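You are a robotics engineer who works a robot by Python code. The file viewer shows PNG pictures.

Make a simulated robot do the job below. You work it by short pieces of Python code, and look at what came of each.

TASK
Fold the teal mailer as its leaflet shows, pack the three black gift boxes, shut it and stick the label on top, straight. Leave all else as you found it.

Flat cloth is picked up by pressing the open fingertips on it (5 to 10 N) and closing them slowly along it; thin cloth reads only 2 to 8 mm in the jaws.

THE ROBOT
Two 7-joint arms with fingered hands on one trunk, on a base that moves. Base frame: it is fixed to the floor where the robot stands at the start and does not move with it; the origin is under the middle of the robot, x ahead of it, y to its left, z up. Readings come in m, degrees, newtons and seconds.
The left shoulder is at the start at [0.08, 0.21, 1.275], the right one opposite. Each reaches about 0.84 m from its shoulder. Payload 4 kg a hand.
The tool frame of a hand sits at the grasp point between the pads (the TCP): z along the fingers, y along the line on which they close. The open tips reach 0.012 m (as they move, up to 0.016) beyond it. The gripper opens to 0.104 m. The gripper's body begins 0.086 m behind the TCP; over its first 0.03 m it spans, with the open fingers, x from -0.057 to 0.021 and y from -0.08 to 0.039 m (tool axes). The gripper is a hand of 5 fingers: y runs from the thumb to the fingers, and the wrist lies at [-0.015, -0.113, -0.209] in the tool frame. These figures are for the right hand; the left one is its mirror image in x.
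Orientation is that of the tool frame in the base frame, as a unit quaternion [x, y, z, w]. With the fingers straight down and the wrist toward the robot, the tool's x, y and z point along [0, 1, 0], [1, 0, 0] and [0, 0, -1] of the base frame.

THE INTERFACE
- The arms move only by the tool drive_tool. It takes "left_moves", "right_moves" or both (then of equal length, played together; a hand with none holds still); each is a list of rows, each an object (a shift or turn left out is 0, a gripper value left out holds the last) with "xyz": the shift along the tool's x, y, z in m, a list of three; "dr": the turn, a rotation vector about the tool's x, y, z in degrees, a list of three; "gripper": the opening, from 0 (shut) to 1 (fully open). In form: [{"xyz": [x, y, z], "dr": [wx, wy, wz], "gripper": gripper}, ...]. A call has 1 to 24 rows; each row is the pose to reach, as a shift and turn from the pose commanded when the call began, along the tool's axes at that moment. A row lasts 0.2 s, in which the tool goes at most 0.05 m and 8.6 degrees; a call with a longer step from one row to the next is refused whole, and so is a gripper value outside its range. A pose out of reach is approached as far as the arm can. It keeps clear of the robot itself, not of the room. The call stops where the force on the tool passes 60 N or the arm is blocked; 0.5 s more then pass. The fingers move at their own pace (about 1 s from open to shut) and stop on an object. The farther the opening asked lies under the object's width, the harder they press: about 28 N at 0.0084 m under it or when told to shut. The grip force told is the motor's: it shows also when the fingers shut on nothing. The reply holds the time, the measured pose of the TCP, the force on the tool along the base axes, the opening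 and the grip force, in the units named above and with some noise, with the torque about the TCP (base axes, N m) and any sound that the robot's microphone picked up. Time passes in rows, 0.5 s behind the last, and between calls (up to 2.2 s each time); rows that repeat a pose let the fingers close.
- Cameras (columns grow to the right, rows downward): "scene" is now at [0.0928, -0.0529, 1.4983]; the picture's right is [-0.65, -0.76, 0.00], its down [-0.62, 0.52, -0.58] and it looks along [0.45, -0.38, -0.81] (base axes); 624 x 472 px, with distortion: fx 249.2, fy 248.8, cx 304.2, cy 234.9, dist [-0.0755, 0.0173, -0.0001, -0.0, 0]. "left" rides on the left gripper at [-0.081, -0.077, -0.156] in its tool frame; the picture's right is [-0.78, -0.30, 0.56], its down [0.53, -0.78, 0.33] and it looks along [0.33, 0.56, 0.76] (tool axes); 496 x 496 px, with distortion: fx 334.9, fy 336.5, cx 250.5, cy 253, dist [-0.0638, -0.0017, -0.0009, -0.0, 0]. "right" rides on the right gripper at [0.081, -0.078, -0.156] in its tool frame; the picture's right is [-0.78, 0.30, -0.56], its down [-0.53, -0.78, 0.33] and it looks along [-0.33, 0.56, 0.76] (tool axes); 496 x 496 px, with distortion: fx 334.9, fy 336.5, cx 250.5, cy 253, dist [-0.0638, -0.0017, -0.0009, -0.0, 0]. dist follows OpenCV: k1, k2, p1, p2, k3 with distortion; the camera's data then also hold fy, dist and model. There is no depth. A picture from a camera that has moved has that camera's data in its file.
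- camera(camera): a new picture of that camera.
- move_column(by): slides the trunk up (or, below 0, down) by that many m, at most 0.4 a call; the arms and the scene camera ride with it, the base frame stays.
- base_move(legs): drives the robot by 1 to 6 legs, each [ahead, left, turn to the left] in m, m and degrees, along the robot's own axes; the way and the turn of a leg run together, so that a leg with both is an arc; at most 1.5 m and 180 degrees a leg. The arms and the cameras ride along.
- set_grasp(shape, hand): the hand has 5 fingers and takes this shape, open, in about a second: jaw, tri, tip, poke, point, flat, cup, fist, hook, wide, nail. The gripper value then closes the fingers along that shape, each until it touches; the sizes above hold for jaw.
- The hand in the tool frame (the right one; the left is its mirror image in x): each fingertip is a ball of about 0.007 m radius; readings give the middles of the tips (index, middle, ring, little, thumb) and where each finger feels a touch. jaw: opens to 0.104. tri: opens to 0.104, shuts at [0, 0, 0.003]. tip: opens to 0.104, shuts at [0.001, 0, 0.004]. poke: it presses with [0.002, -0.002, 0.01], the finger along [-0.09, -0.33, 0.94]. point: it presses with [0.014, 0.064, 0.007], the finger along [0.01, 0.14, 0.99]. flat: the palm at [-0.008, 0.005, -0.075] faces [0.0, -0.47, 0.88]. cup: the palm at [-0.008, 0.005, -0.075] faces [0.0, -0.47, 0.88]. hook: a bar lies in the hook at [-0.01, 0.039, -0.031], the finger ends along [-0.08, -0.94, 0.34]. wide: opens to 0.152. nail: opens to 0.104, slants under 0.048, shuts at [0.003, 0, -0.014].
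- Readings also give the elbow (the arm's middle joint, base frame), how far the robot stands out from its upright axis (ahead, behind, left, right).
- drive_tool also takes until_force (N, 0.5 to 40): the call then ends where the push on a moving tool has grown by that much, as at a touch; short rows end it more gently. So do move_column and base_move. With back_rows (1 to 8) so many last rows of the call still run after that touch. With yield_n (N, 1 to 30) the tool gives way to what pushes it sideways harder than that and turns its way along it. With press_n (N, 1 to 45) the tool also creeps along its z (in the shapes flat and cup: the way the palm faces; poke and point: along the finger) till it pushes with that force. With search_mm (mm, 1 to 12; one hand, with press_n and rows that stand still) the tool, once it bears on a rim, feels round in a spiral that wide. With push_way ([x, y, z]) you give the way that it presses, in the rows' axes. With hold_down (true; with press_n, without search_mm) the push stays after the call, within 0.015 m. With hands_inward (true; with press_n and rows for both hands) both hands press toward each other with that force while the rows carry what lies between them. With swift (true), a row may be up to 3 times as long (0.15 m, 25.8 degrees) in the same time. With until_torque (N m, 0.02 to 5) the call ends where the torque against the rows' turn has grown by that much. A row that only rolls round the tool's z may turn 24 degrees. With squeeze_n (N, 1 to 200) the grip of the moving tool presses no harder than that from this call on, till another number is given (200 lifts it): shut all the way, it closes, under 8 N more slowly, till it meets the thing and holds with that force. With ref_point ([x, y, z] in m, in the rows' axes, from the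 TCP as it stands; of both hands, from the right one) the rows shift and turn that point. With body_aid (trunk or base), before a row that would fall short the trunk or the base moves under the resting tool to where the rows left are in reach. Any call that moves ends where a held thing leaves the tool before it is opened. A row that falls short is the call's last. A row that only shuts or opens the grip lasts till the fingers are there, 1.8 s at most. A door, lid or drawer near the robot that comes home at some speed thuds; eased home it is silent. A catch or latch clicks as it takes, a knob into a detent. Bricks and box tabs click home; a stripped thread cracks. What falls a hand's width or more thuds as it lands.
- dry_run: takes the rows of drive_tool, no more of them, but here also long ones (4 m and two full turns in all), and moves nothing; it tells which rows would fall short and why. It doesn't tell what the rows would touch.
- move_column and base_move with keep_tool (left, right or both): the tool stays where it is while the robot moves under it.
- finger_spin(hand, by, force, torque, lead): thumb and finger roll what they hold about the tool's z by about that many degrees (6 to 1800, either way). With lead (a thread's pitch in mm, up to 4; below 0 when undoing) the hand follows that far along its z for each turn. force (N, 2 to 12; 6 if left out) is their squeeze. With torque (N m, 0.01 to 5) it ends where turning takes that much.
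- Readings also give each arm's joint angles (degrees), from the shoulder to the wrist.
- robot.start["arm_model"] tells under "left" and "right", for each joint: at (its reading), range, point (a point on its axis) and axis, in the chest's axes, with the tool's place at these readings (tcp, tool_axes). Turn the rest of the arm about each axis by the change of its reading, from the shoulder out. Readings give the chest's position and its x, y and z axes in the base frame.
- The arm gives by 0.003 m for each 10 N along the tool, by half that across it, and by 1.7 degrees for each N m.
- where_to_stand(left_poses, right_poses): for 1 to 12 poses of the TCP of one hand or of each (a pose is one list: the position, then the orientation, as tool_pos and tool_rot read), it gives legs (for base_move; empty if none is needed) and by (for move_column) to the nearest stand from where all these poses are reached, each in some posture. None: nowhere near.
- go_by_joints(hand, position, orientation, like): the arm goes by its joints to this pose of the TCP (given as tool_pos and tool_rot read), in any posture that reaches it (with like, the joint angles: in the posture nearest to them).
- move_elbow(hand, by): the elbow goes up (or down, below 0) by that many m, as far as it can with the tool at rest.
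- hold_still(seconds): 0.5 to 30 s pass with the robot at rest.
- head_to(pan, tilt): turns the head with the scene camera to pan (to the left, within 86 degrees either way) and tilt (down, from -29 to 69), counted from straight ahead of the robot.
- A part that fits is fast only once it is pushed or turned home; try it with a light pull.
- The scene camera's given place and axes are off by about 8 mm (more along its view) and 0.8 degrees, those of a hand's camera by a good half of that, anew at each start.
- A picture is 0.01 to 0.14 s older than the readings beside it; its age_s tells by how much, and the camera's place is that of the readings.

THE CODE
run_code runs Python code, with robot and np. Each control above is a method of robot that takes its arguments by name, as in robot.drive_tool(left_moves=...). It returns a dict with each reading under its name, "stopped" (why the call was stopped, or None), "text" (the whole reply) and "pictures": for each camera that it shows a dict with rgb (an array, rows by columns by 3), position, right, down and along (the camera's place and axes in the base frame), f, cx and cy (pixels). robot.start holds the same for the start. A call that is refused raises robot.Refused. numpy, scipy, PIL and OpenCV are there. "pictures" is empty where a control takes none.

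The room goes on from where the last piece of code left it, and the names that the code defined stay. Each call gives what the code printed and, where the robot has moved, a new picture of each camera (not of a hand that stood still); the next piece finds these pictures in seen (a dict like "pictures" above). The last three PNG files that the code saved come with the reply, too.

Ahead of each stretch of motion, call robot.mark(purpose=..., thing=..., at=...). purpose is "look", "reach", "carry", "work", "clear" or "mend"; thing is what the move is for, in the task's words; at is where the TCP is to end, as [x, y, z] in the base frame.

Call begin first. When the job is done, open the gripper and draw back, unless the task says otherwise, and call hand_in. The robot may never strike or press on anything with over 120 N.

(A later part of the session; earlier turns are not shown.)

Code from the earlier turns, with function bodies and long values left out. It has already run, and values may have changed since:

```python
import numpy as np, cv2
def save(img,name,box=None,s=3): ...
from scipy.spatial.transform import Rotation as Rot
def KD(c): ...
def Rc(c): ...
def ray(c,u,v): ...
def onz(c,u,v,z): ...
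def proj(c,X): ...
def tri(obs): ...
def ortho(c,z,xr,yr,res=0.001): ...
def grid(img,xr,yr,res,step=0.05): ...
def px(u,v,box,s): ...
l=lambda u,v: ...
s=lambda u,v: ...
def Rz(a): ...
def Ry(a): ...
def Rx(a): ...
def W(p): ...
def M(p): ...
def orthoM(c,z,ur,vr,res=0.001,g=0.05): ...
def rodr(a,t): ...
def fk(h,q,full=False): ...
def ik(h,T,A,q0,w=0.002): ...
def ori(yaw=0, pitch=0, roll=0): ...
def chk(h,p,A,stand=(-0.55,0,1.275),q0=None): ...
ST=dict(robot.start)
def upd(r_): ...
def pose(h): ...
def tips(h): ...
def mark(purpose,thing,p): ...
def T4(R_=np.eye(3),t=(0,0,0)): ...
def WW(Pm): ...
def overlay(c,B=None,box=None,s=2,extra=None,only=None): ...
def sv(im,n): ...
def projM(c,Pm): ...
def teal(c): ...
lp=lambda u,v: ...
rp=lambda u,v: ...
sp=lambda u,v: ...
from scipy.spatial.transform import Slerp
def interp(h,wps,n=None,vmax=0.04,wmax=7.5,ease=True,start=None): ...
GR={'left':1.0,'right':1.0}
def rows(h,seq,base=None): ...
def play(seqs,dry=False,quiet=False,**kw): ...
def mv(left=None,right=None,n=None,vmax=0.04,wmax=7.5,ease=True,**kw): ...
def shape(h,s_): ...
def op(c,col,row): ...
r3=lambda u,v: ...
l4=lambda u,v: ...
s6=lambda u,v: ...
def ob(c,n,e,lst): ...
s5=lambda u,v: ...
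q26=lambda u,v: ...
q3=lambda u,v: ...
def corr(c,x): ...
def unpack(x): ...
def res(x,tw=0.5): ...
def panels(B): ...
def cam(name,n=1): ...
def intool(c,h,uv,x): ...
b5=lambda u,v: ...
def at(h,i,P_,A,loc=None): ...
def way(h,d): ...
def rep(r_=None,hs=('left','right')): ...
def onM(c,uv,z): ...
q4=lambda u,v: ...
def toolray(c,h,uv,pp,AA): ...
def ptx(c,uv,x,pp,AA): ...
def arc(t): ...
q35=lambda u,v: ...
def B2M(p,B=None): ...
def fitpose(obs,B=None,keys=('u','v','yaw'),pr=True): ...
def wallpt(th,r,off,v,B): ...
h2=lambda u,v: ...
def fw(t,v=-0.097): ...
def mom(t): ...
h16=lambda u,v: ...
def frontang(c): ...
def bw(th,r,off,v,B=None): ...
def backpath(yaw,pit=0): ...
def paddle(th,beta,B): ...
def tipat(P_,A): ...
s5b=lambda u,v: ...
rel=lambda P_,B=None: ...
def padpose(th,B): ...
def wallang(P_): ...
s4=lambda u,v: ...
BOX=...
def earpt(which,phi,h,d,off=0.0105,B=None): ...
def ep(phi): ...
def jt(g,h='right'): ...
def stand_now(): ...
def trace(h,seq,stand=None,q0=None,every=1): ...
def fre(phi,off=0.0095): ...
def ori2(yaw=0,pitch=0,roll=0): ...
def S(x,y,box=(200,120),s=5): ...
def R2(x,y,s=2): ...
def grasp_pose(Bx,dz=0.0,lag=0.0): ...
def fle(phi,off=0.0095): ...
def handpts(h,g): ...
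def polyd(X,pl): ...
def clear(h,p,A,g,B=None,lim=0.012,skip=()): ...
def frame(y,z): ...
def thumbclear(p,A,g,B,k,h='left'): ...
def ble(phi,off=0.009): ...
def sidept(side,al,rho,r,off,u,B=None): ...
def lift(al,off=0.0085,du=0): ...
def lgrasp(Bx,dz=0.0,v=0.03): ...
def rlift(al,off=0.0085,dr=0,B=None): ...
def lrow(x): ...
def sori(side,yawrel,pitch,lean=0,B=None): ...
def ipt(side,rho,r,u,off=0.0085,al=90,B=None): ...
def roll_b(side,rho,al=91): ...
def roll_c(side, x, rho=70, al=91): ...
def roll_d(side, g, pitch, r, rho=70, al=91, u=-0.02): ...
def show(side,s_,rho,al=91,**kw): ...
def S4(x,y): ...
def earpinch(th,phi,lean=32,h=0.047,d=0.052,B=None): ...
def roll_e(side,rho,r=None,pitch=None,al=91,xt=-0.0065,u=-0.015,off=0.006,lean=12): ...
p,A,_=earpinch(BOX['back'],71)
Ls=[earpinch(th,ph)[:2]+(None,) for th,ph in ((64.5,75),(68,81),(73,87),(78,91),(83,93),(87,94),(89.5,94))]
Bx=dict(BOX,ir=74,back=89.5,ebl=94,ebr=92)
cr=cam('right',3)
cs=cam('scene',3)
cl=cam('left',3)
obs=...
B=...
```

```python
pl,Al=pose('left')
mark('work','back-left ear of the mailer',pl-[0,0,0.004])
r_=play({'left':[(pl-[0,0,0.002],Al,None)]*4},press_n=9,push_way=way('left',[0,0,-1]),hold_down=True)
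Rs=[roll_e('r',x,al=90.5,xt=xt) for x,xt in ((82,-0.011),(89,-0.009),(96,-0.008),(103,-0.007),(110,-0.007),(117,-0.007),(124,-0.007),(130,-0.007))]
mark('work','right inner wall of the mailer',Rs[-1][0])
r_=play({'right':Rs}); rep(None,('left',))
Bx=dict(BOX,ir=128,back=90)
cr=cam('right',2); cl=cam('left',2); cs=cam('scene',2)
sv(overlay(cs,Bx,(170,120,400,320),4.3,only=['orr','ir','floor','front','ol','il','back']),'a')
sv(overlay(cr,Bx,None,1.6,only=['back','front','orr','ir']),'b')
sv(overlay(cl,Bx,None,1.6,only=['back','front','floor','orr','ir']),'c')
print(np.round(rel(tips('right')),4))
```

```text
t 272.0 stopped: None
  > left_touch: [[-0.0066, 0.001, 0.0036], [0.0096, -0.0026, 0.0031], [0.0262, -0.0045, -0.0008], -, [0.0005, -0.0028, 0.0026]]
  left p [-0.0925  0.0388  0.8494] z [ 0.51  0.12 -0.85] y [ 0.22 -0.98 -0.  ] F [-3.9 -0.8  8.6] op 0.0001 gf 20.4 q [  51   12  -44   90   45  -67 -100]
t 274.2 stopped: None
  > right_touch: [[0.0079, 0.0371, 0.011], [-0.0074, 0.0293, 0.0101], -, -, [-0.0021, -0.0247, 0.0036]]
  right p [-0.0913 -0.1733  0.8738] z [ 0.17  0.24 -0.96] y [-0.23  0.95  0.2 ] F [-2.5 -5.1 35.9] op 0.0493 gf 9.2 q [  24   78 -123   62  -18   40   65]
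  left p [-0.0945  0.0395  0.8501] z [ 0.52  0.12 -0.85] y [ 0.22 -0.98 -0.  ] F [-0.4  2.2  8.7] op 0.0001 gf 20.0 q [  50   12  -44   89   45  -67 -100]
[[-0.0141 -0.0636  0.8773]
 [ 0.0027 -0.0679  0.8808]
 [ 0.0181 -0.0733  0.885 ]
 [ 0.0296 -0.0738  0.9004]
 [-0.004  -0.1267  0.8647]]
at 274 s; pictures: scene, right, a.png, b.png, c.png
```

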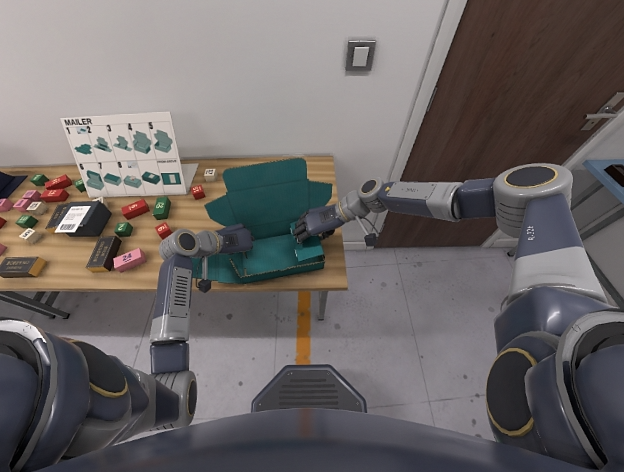

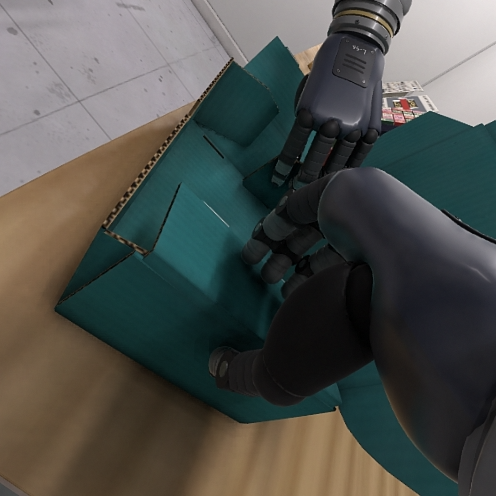

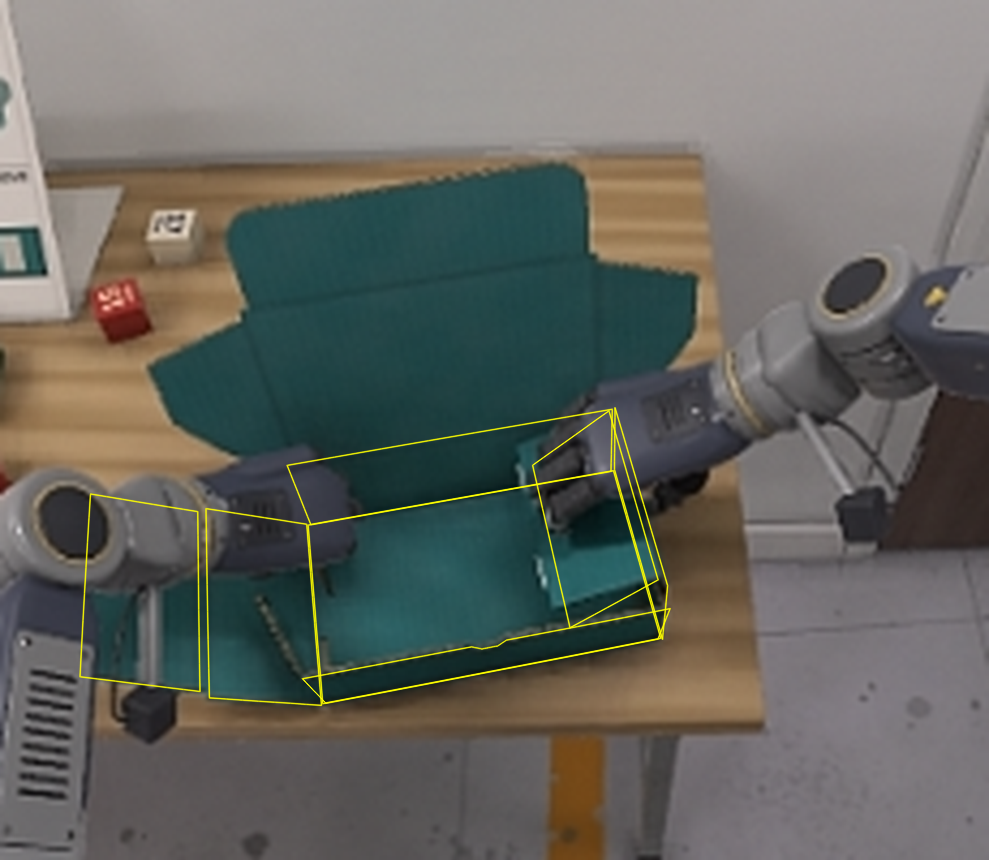

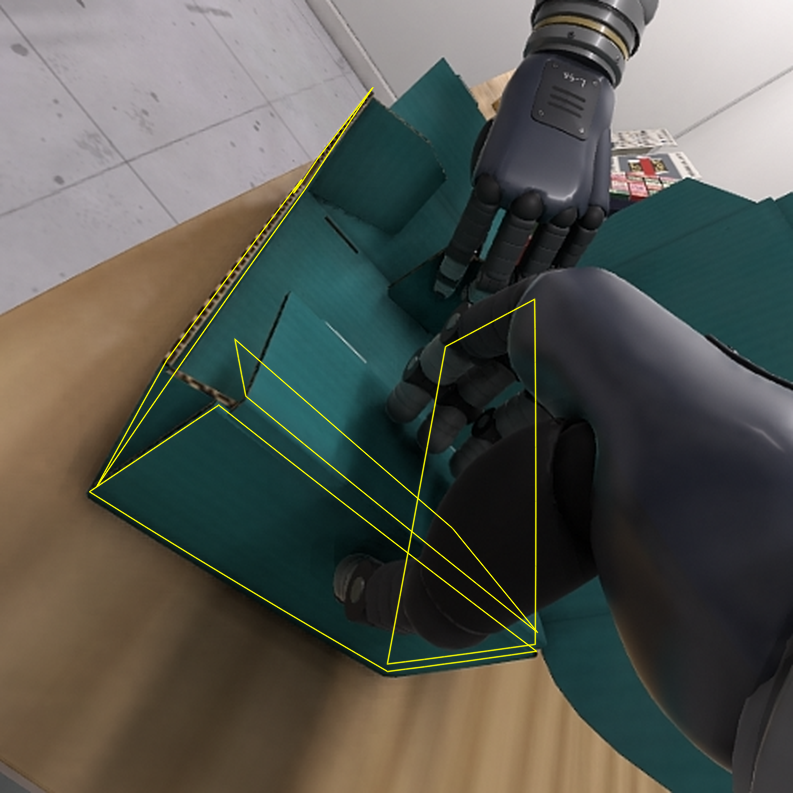

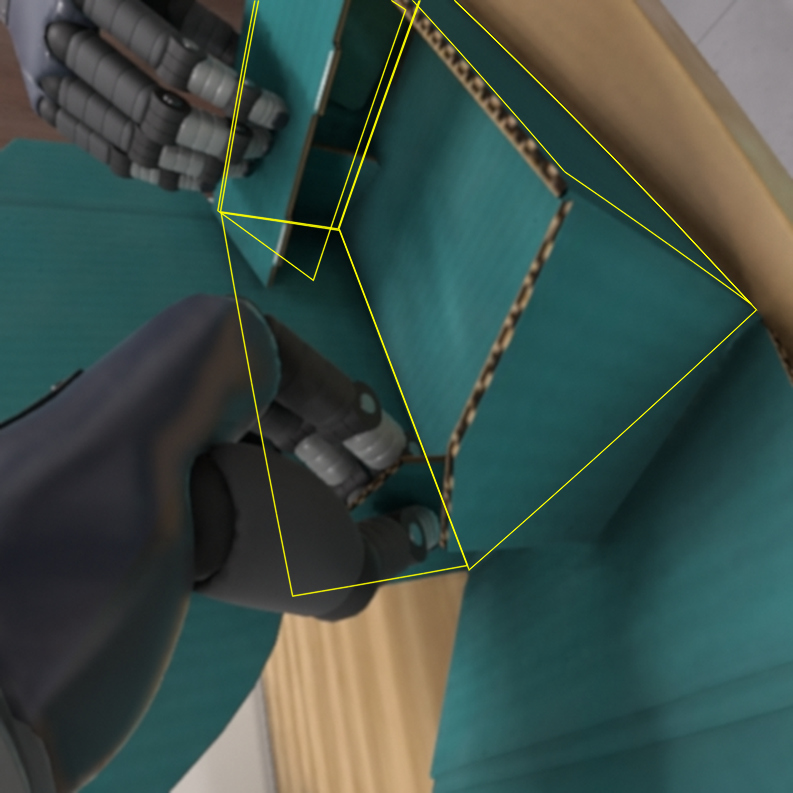

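```python
cl=cam('left',8); cr=cam('right',8)
def br(im,gam=0.55): return (255*(im/255.)**gam).astype(np.uint8)
sv(br(overlay(cl,None,(110,0,300,190),5)),'a'); sv(br(overlay(cr,None,(40,160,260,380),4.5)),'b')
print(ST['right_ft_torque'],ST['right_force'])
```

```text
[1.41, 0.09, 0.24] [-3.8, -4.2, 35.9]
at 274 s; pictures: a.png, b.png
```

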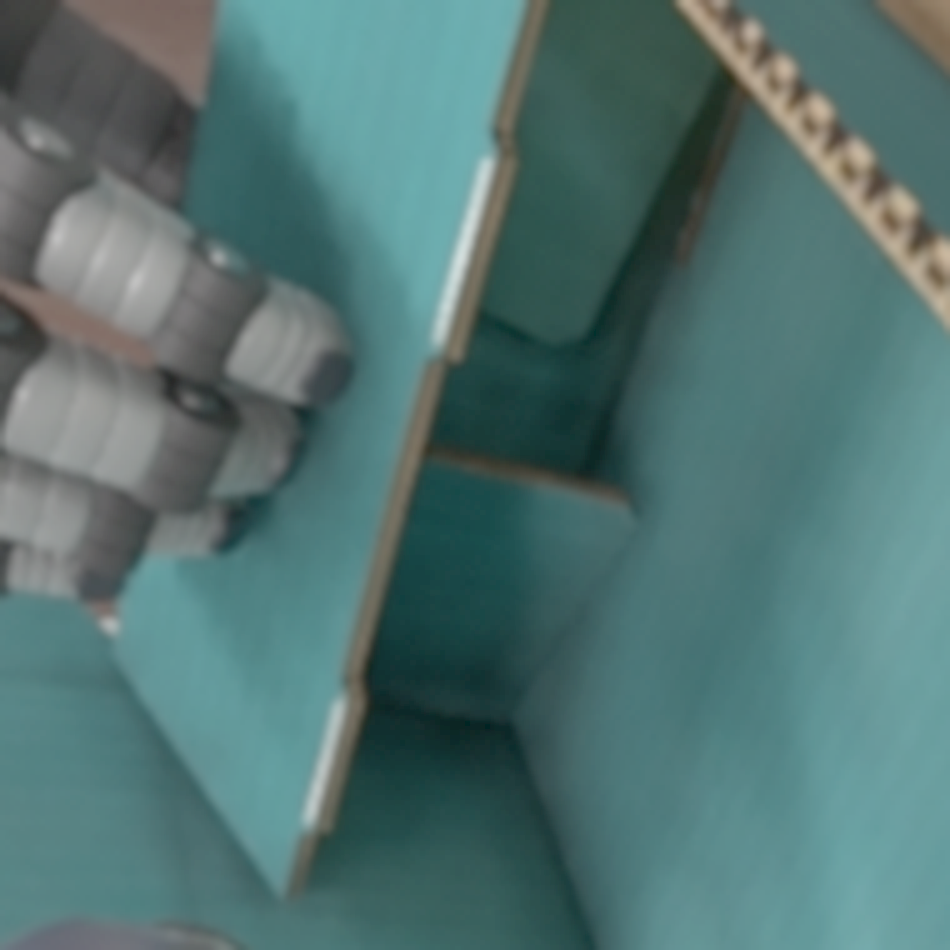

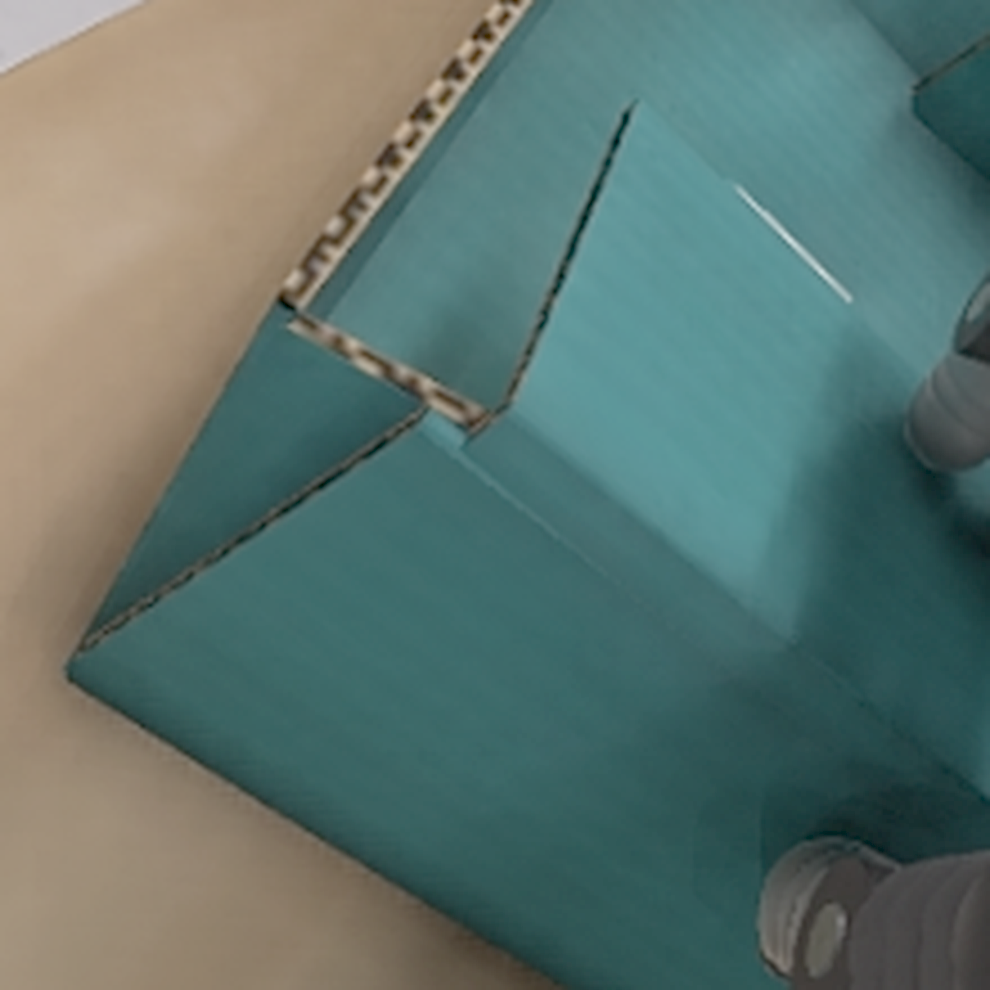

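```python
def Z(x,y,b,s): return S(x,y,b,s)
bl=(110,0); brr=(40,160)
obs=[(cl,Z(634,508,bl,5),'ebr',1),(cl,Z(575,350,bl,5),'efr',1),(cl,Z(515,720,bl,5),'floor',1),(cl,Z(292,897,bl,5),'ir',2),
     (cr,Z(75,668,brr,4.5),'orr',0),(cr,Z(425,408,brr,4.5),'orr',3),(cr,Z(633,102,brr,4.5),'ir',3),(cr,Z(290,302,brr,4.5),'front',7),(cr,Z(914,98,brr,4.5),'ebl',1),
     (cr,np.array([233.5,58]),'front',2),(cr,np.array([243,423]),'orr',1),(cr,np.array([335.5,410]),'orr',2),(cl,np.array([352,122]),'front',2)]
B=fitpose(obs,dict(BOX,orr=91,ir=103,front=80,back=90,ebr=115,efr=95),keys=('u','v','yaw','front','orr','ir','ebr','efr','ebl'))
print(B['back'])
sv(br(overlay(cl,B,(110,0,300,190),5,only=['back','front','orr','ir','ebr','efr','floor'])),'a'); sv(br(overlay(cr,B,(40,160,260,380),4.5,only=['front','orr','ir','ebr','efr'])),'b')
print(np.round(rel(tips('right')),4))
```

```text
{'u': np.float64(-0.101), 'v': np.float64(-0.0754), 'yaw': np.float64(10.6888), 'front': np.float64(77.2091), 'orr': np.float64(90.269), 'ir': np.float64(107.1356), 'ebr': np.float64(113.5997), 'efr': np.float64(102.3977), 'ebl': np.float64(99.1014)} res [ 0.5 -0.1 -0.4  0.6 -1.7 -2.2  1.4  1.6 -0.2 -1.6  2.4  2.7  0.3 -0.4
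  0.1 -3.2 -0.  -0.   1.6 -0.5 -1.6 -1.1 -0.6  0.5 -6.6 -0.9]
90
[[-0.0141 -0.0636  0.8773]
 [ 0.0027 -0.0679  0.8808]
 [ 0.0181 -0.0733  0.885 ]
 [ 0.0296 -0.0738  0.9004]
 [-0.004  -0.1267  0.8647]]
at 274 s; pictures: a.png, b.png
```

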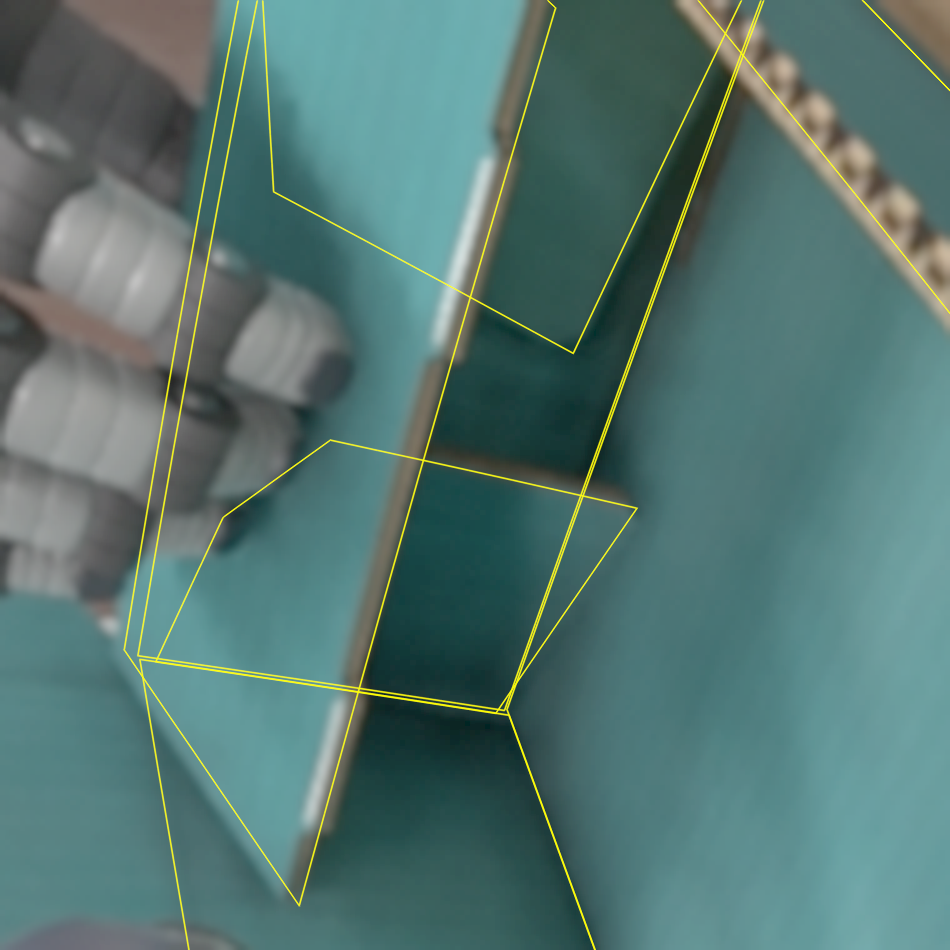

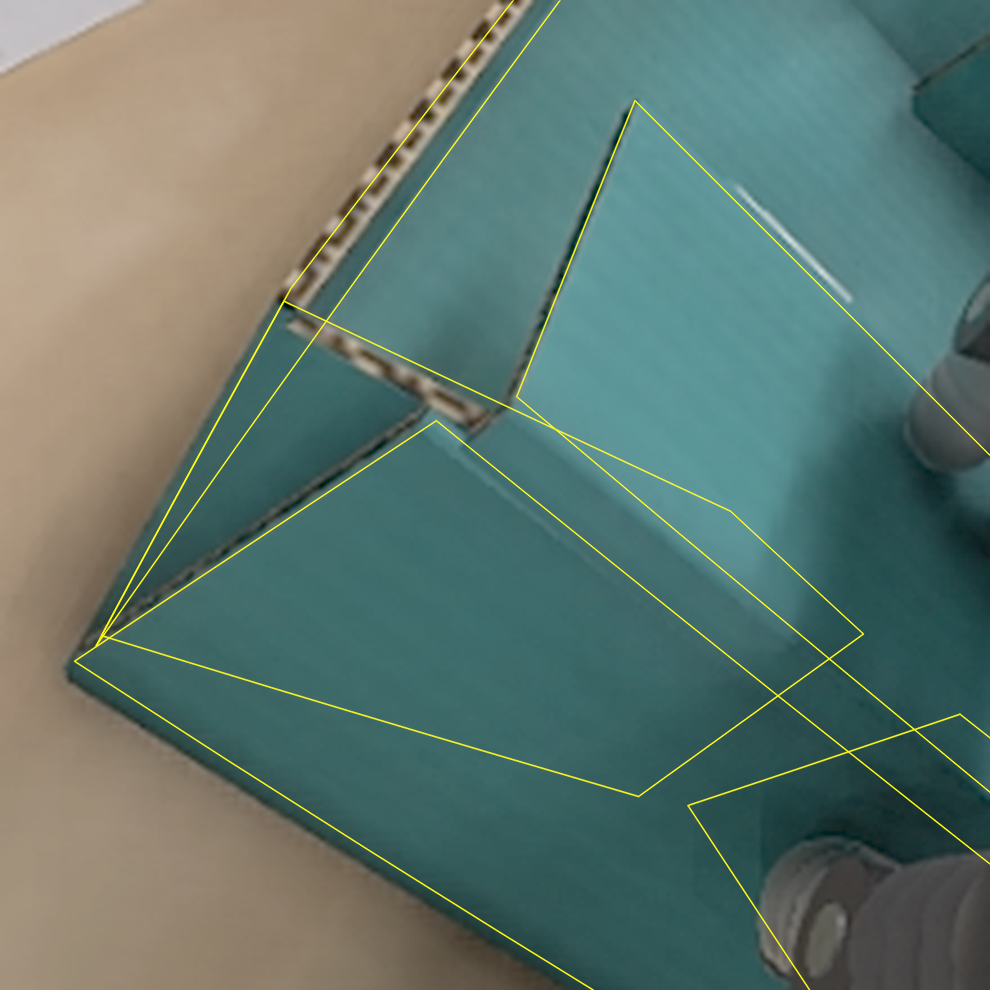

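```python
BOX.update({k:B[k] for k in ('u','v','yaw','front','orr','ir','ebr','efr','ebl')}); BOX['back']=90
def play(seqs,dry=False,quiet=False,base=None,**kw):
    n=len(next(iter(seqs.values()))); base={h:(base or {}).get(h) for h in seqs}
    if dry:
        k=max(1,int(np.ceil(n/24)))
        r_=robot.dry_run(**{h+'_moves':rows(h,s_[::-1][::k][::-1],base[h]) for h,s_ in seqs.items()}); print('DRY',n,r_['text'].split('\n')[0][:400],*[l[:400] for l in r_['text'].split('\n')[1:] if 'short' in l]); return r_
    nch=int(np.ceil(n/24)); sz=int(np.ceil(n/nch))
    for i in range(0,n,sz):
        r_=upd(robot.drive_tool(**{h+'_moves':rows(h,s_[i:i+sz],base[h]) for h,s_ in seqs.items()},**kw))
        for h,s_ in seqs.items():
            e=s_[i:i+sz][-1]; base[h]=(e[0],e[1]); LAST[h]=(e[0],e[1])
            if e[2] is not None: GR[h]=float(e[2])
        if r_['stopped']: break
    if not quiet: rep(r_,tuple(seqs))
    return r_
LAST={'right':Rs[-1][:2]}
print(LAST['right'][0],pose('right')[0])
pl,Al=pose('left')
R2s=[roll_e('r',x,al=89,xt=xt) for x,xt in ((118,-0.009),(106,-0.011),(96,-0.012),(88,-0.012),(86,-0.012))]
L2s=[(pl+Rz(11)@[0.001*x,0,0.0055*x],Al,None) for x in (0.3,0.7,1,1,1)]
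mark('mend','right inner wall of the mailer',R2s[-1][0])
r_=play({'right':R2s,'left':L2s},base={'right':LAST['right']})
cl=cam('left',4); cr=cam('right',4)
Bx=dict(BOX,orr=89,ir=86,back=86,ebr=90,efr=90)
sv(br(overlay(cl,Bx,(110,0,300,190),5,only=['back','front','orr','ir','ebr','efr','floor'])),'a'); sv(br(overlay(cr,None,(20,160,260,400),4)),'b')
print(np.round(rel(tips('right')),4))
```

```text
[-0.0916 -0.1764  0.8555] [-0.0913 -0.1733  0.8738]
t 276.4 stopped: None
  > left_touch: [[-0.0091, -0.0001, 0.0042], [0.011, -0.0023, 0.002], [0.0272, -0.0038, 0.0004], -, [-0.0001, -0.0041, 0.0029]]
  > right_touch: [[0.0095, 0.0373, 0.0107], -, -, -, [-0.0002, -0.0315, 0.0065]]
  right p [-0.0867 -0.1783  0.882 ] z [ 0.1   0.49 -0.87] y [-0.26  0.85  0.46] F [ 1.  -0.5 -0.7] op 0.06 gf 0.0 q [  28   69 -114   51  -14   58   53]
  left p [-0.0905  0.0396  0.851 ] z [ 0.51  0.11 -0.85] y [ 0.22 -0.98 -0.  ] F [-0.4  1.8  1.7] op 0.0001 gf 20.6 q [  50   12  -44   89   45  -68 -100]
[[-0.0138 -0.0683  0.8949]
 [ 0.0023 -0.0684  0.8982]
 [ 0.0187 -0.0706  0.9052]
 [ 0.0308 -0.0741  0.9201]
 [-0.001  -0.1357  0.8617]]
at 276 s; pictures: scene, right, left, a.png, b.png
```

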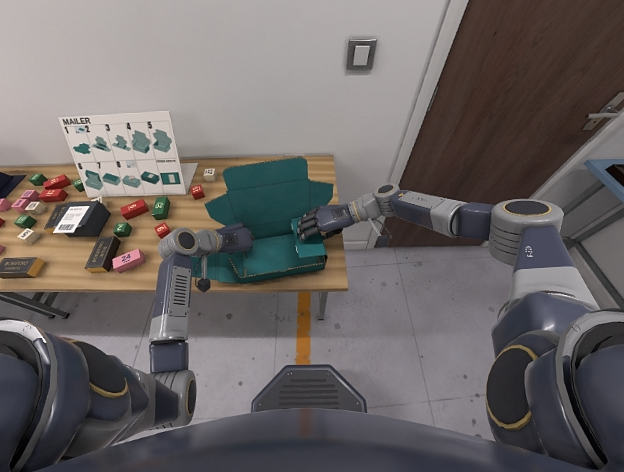

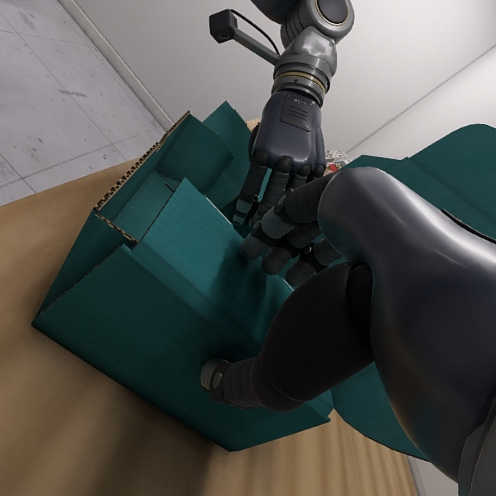

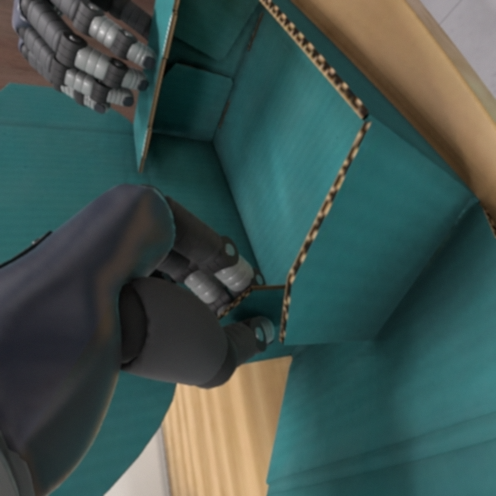

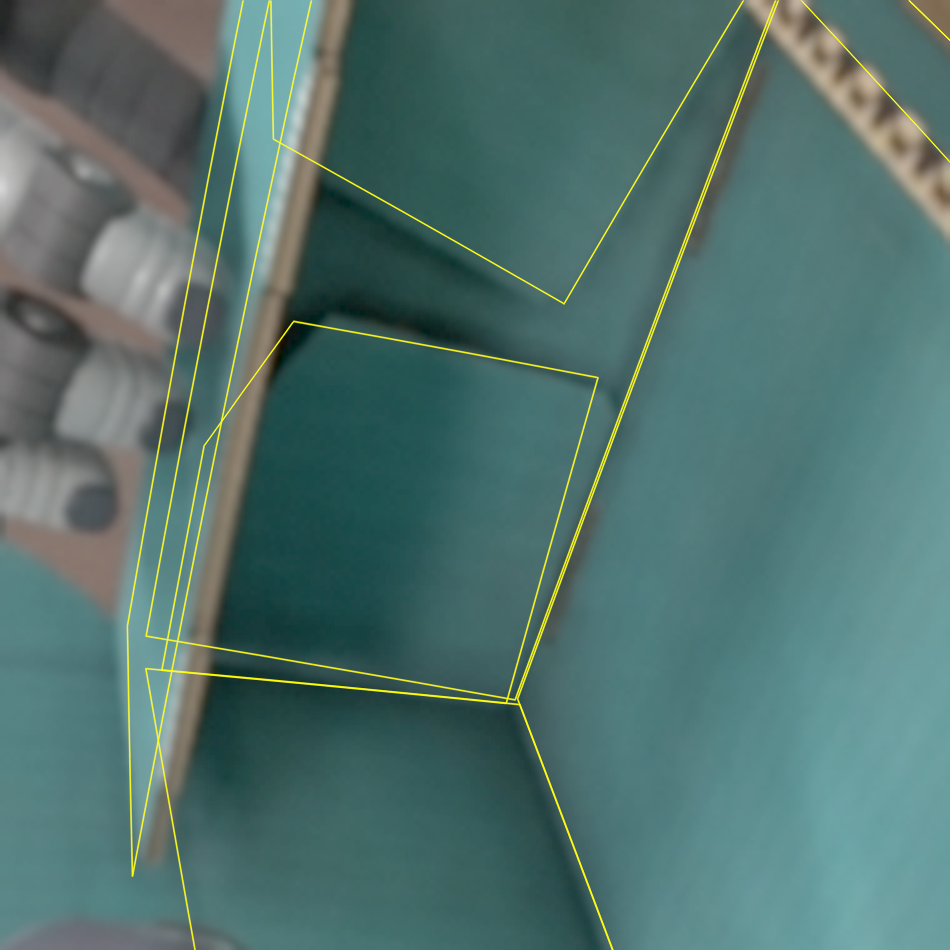

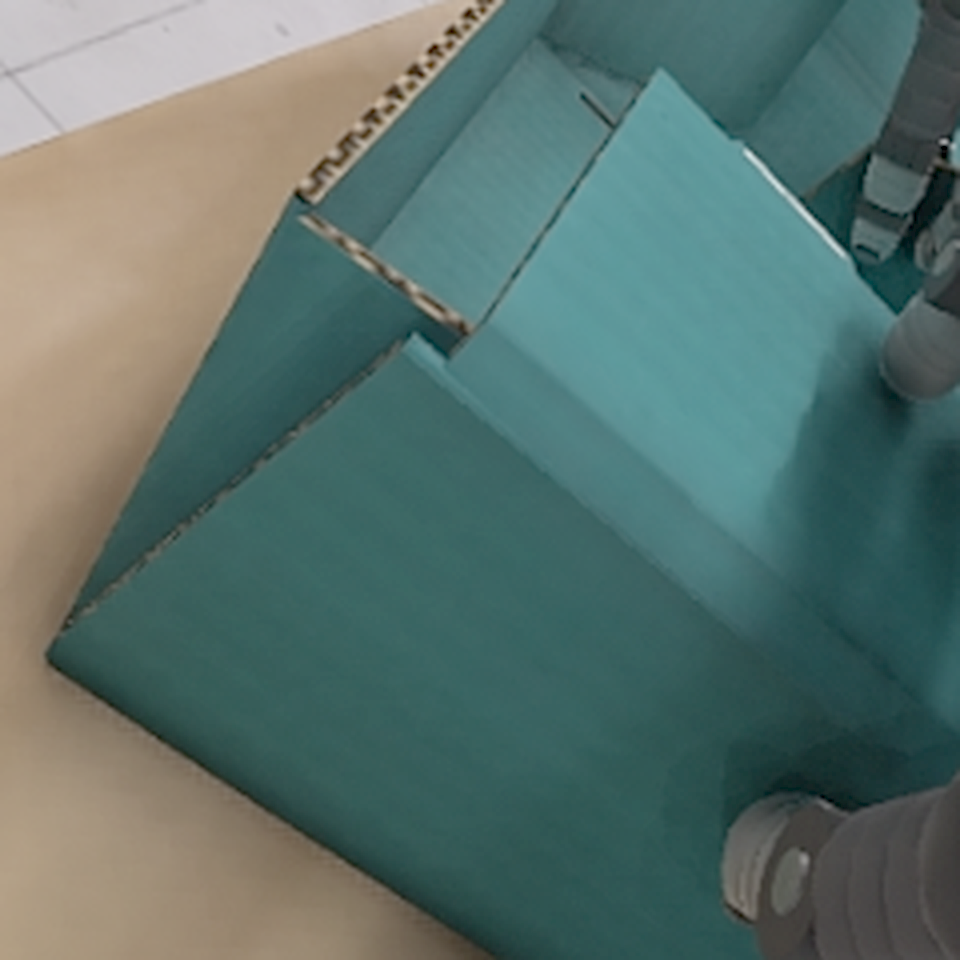

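```python
BOX.update(back=87,orr=88,ir=88,ebr=89,efr=84)
R3=[roll_e('r',x,al=88,xt=xt) for x,xt in ((92,-0.012),(100,-0.012),(108,-0.012),(116,-0.0118),(124,-0.0115),(132,-0.011),(140,-0.0105),(147,-0.010))]
mark('work','right inner wall of the mailer',R3[-1][0])
r_=play({'right':R3},base={'right':LAST['right']},until_force=12); rep(None,('left',))
cl=cam('left',4); cr=cam('right',4)
Bx=dict(BOX,ir=145)
sv(br(overlay(cl,Bx,(110,0,300,190),5,only=['back','front','orr','ir','floor'])),'a'); sv(br(overlay(cr,None,(20,120,300,400),3.5)),'b')
print(np.round(rel(tips('right')),4))
```

```text
t 278.1 stopped: stopped in row 6 (right hand): the force on the tool changed by as much as was asked; the commanded pose now lies on the row's line, as far along as the tool got
  > right_touch: [[0.0079, 0.031, 0.0104], [-0.0069, 0.0286, 0.0115], -, -, [-0.0003, -0.0231, 0.0043]]
  > stopped in row 6 (right hand): the force on the tool changed by as much as was asked; the commanded pose now lies on the row's line, as far along as the tool got
  right p [-0.0906 -0.1775  0.8681] z [ 0.15  0.28 -0.95] y [-0.23  0.94  0.24] F [-0.8 -0.4  2.4] op 0.045 gf 5.0 q [  26   76 -121   61  -19   42   64]
  left p [-0.0907  0.0392  0.8507] z [ 0.51  0.12 -0.85] y [ 0.21 -0.98 -0.  ] F [-0.2  0.9  0.8] op 0.0001 gf 19.8 q [  50   12  -44   89   45  -67 -100]
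[[-0.0151 -0.0697  0.871 ]
 [ 0.0015 -0.0725  0.8739]
 [ 0.018  -0.0769  0.8797]
 [ 0.0284 -0.0776  0.8944]
 [-0.0067 -0.1284  0.8589]]
at 278 s; pictures: scene, right, a.png, b.png
```

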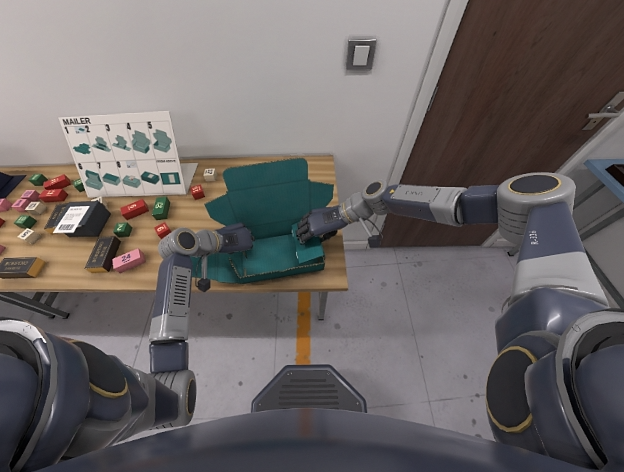

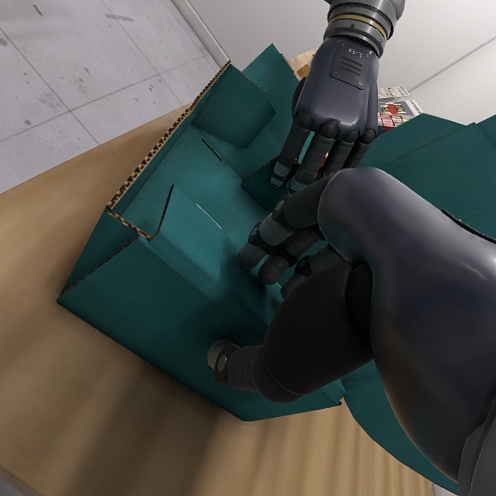

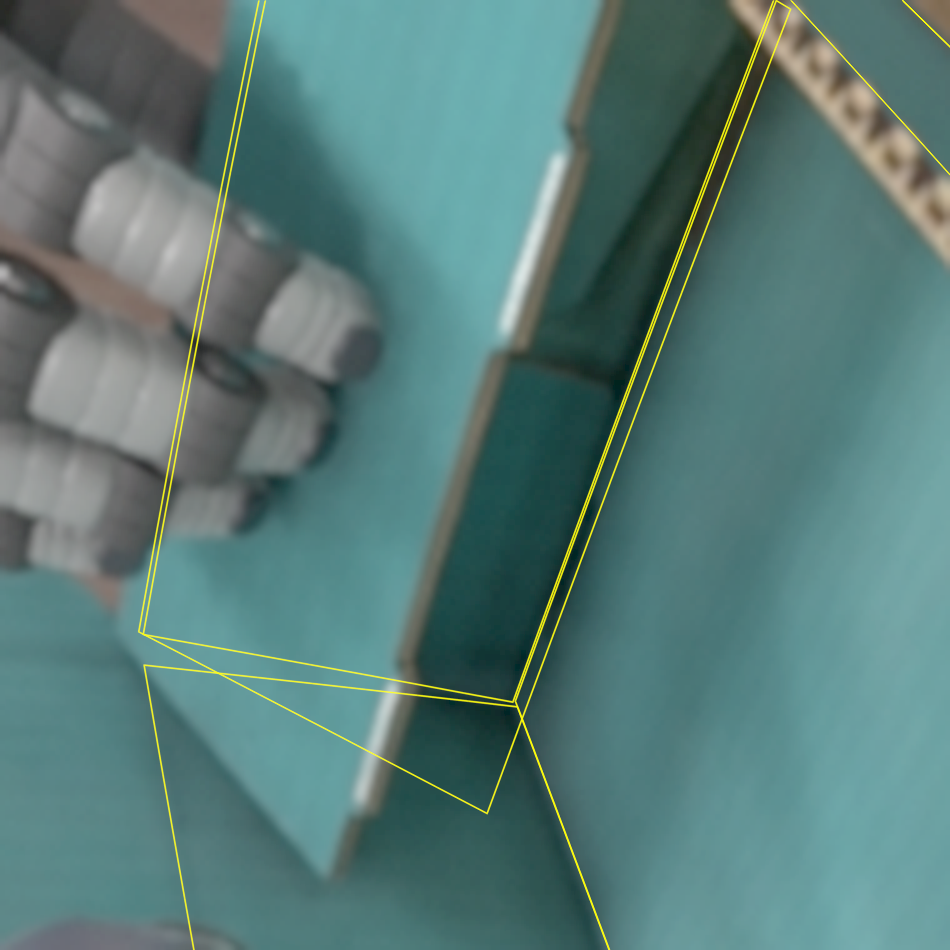

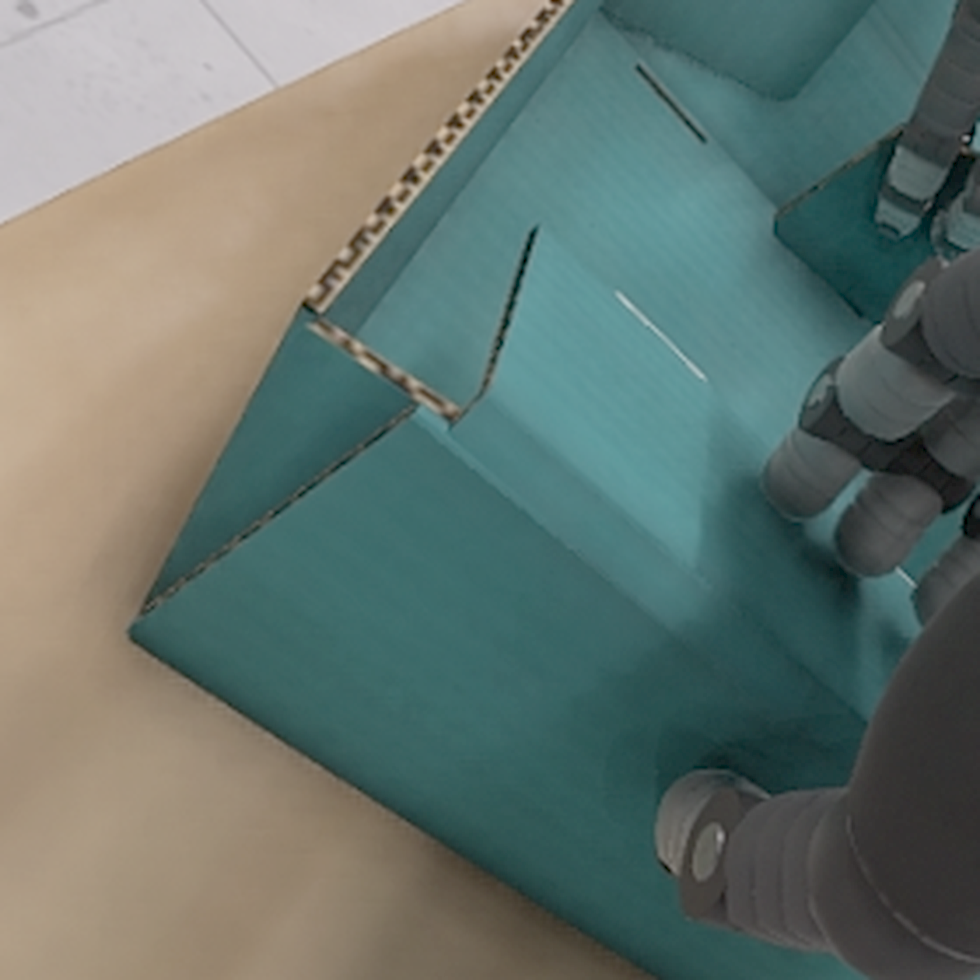

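```python
GR['right']=0.43
BOX.update(front=74,ir=100)
Rb=Rz(BOX['yaw'])
Aside=Rb@frame([1,0,0],[0,-np.cos(np.radians(22)),-np.sin(np.radians(22))])
pw=B2M((-0.003,0.165,0.925))
pl,Al=pose('left'); sl=Slerp([0,1],Rot.from_matrix([Al,Aside]))
print(np.degrees(Rot.from_matrix(Al.T@Aside).magnitude()))
L0=[(pl+[0,0,0.003],Al,0.2),(pl+Rb@[0.004,0.004,0.010],Al,0.36)]; GR['left']=0.36
Ls=L0+interp('left',[(pl+Rb@[-0.012,0.012,0.06],sl(0.1).as_matrix(),0.4),(B2M((0.0,0.15,0.94)),sl(0.55).as_matrix(),0.5),(pw,Aside,0.6)],start=L0[-1][:2]); GR['left']=0.0
for p,A,g in Ls: print(np.round(rel(p),3),clear('left',p,A,g,dict(BOX,back=74,ebl=75,efl=68)))
Rs=interp('right',[roll_e('r',101,al=88,xt=-0.012)],n=3,ease=False); Rs+=[Rs[-1]]*(len(Ls)-3)
play({'left':Ls,'right':Rs},dry=True)
trace('left',Ls,every=4)
```

```text
124.93031353147362
[0.031 0.111 0.854] {'ebl': ('th_t', -6)}
[0.035 0.115 0.861] {'ebl': ('th_t', -3)}
[0.03  0.117 0.878] {'ebl': ('th_t', -1)}
[0.021 0.121 0.906] {}
[0.017 0.125 0.915] {}
[0.013 0.128 0.921] {}
[0.01  0.132 0.927] {}
[0.007 0.136 0.931] {}
[0.005 0.139 0.934] {}
[0.003 0.142 0.937] {}
[0.002 0.145 0.939] {}
[0.001 0.148 0.94 ] {}
[-0.    0.15  0.94] {}
[-0.001  0.152  0.94 ] {}
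[-0.001  0.155  0.939] {}
[-0.002  0.156  0.939] {}
[-0.002  0.158  0.937] {}
[-0.003  0.16   0.936] {}
[-0.003  0.162  0.933] {}
[-0.003  0.163  0.93 ] {}
[-0.003  0.164  0.927] {'il': ('palm', 8)}
[-0.003  0.165  0.925] {'il': ('palm', 3)}
DRY 22 every row is in reach
0 [ 50  12 -44  90  45 -68 -99] 0.0 0.0 elb [-0.5   0.1   0.98] wr [-0.21  0.13  1.04]
4 [ 52  16 -39  96  51 -79 -80] 0.0 0.0 elb [-0.49  0.12  0.98] wr [-0.22  0.16  1.1 ]
8 [ 54  18 -33  94  61 -84 -62] 0.0 0.0 elb [-0.49  0.12  0.98] wr [-0.22  0.21  1.1 ]
12 [ 56  17 -29  89  68 -84 -45] 0.0 0.0 elb [-0.49  0.12  0.98] wr [-0.23  0.24  1.07]
16 [ 58  13 -25  85  72 -83 -29] 0.0 0.0 elb [-0.5   0.1   0.98] wr [-0.25  0.26  1.04]
20 [ 60   8 -22  83  75 -79 -13] 0.0 0.0 elb [-0.52  0.08  0.97] wr [-0.28  0.26  0.99]
21 [ 60   8 -22  82  75 -79 -11] 0.0 0.0 elb [-0.52  0.08  0.97] wr [-0.28  0.26  0.99]
at 278 s; pictures: scene
```

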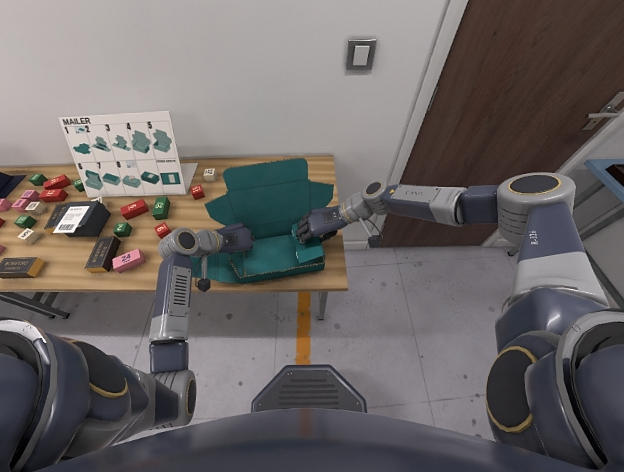

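```python
Aside=Rb@frame([1,0,0],[0,-np.cos(np.radians(29)),-np.sin(np.radians(29))])
pw=B2M((-0.003,0.165,0.928)); sl=Slerp([0,1],Rot.from_matrix([Al,Aside]))
GR['left']=0.36
Ls=L0+interp('left',[(pl+Rb@[-0.010,0.012,0.06],sl(0.12).as_matrix(),0.4),(B2M((0.0,0.15,0.94)),sl(0.55).as_matrix(),0.6),(pw,Aside,0.85)],start=L0[-1][:2],wmax=8.0); GR['left']=0.0
Rs=interp('right',[roll_e('r',101,al=88,xt=-0.012)],n=3,ease=False); Rs+=[Rs[-1]]*(len(Ls)-3)
mark('mend','left ears of the mailer',pw)
r_=play({'left':Ls,'right':Rs})
shape('left','tip')
print(np.round(rel(tips('left')),4)); print(np.round(rel(tips('right')),4))
cr=cam('right',3); cs=cam('scene',3); cl=cam('left',3)
sv(overlay(cs,None,(170,120,400,320),4.3),'a'); sv(br(overlay(cr,None,None,2),0.7),'b'); sv(br(overlay(cl,None,None,2),0.7),'c')
```

```text
t 282.6 stopped: None
  > right_touch: [[0.0079, 0.0362, 0.01], -, -, -, -]
  left p [-0.1332  0.0864  0.9271] z [ 0.16 -0.86 -0.48] y [ 0.98  0.19 -0.  ] F [ 1.1  0.5 -0.5] op 0.09 gf 0.1 q [ 57   7 -19  88  68 -79  -9]
  right p [-0.0888 -0.1774  0.8755] z [ 0.13  0.38 -0.91] y [-0.24  0.91  0.35] F [-0.5  1.7  0.8] op 0.0557 gf 0.0 q [  28   72 -117   57  -17   50   58]
left tip None [[-0.0011, 0.0572, 0.003], [0.0088, -0.0042, -0.0453], [0.0249, -0.0076, -0.0532], [0.0371, -0.0088, -0.056], [-0.0003, -0.0587, 0.0011]]
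[[ 0.0555  0.162   0.9268]
 [-0.0059  0.209   0.9417]
 [-0.0094  0.2237  0.9314]
 [-0.0106  0.2321  0.9221]
 [-0.0604  0.164   0.9272]]
[[-0.0152 -0.0655  0.8831]
 [ 0.0034 -0.069   0.8867]
 [ 0.0182 -0.0747  0.8924]
 [ 0.0298 -0.0777  0.9062]
 [-0.0041 -0.1335  0.8615]]
at 284 s; pictures: scene, right, left, a.png, b.png, c.png
```

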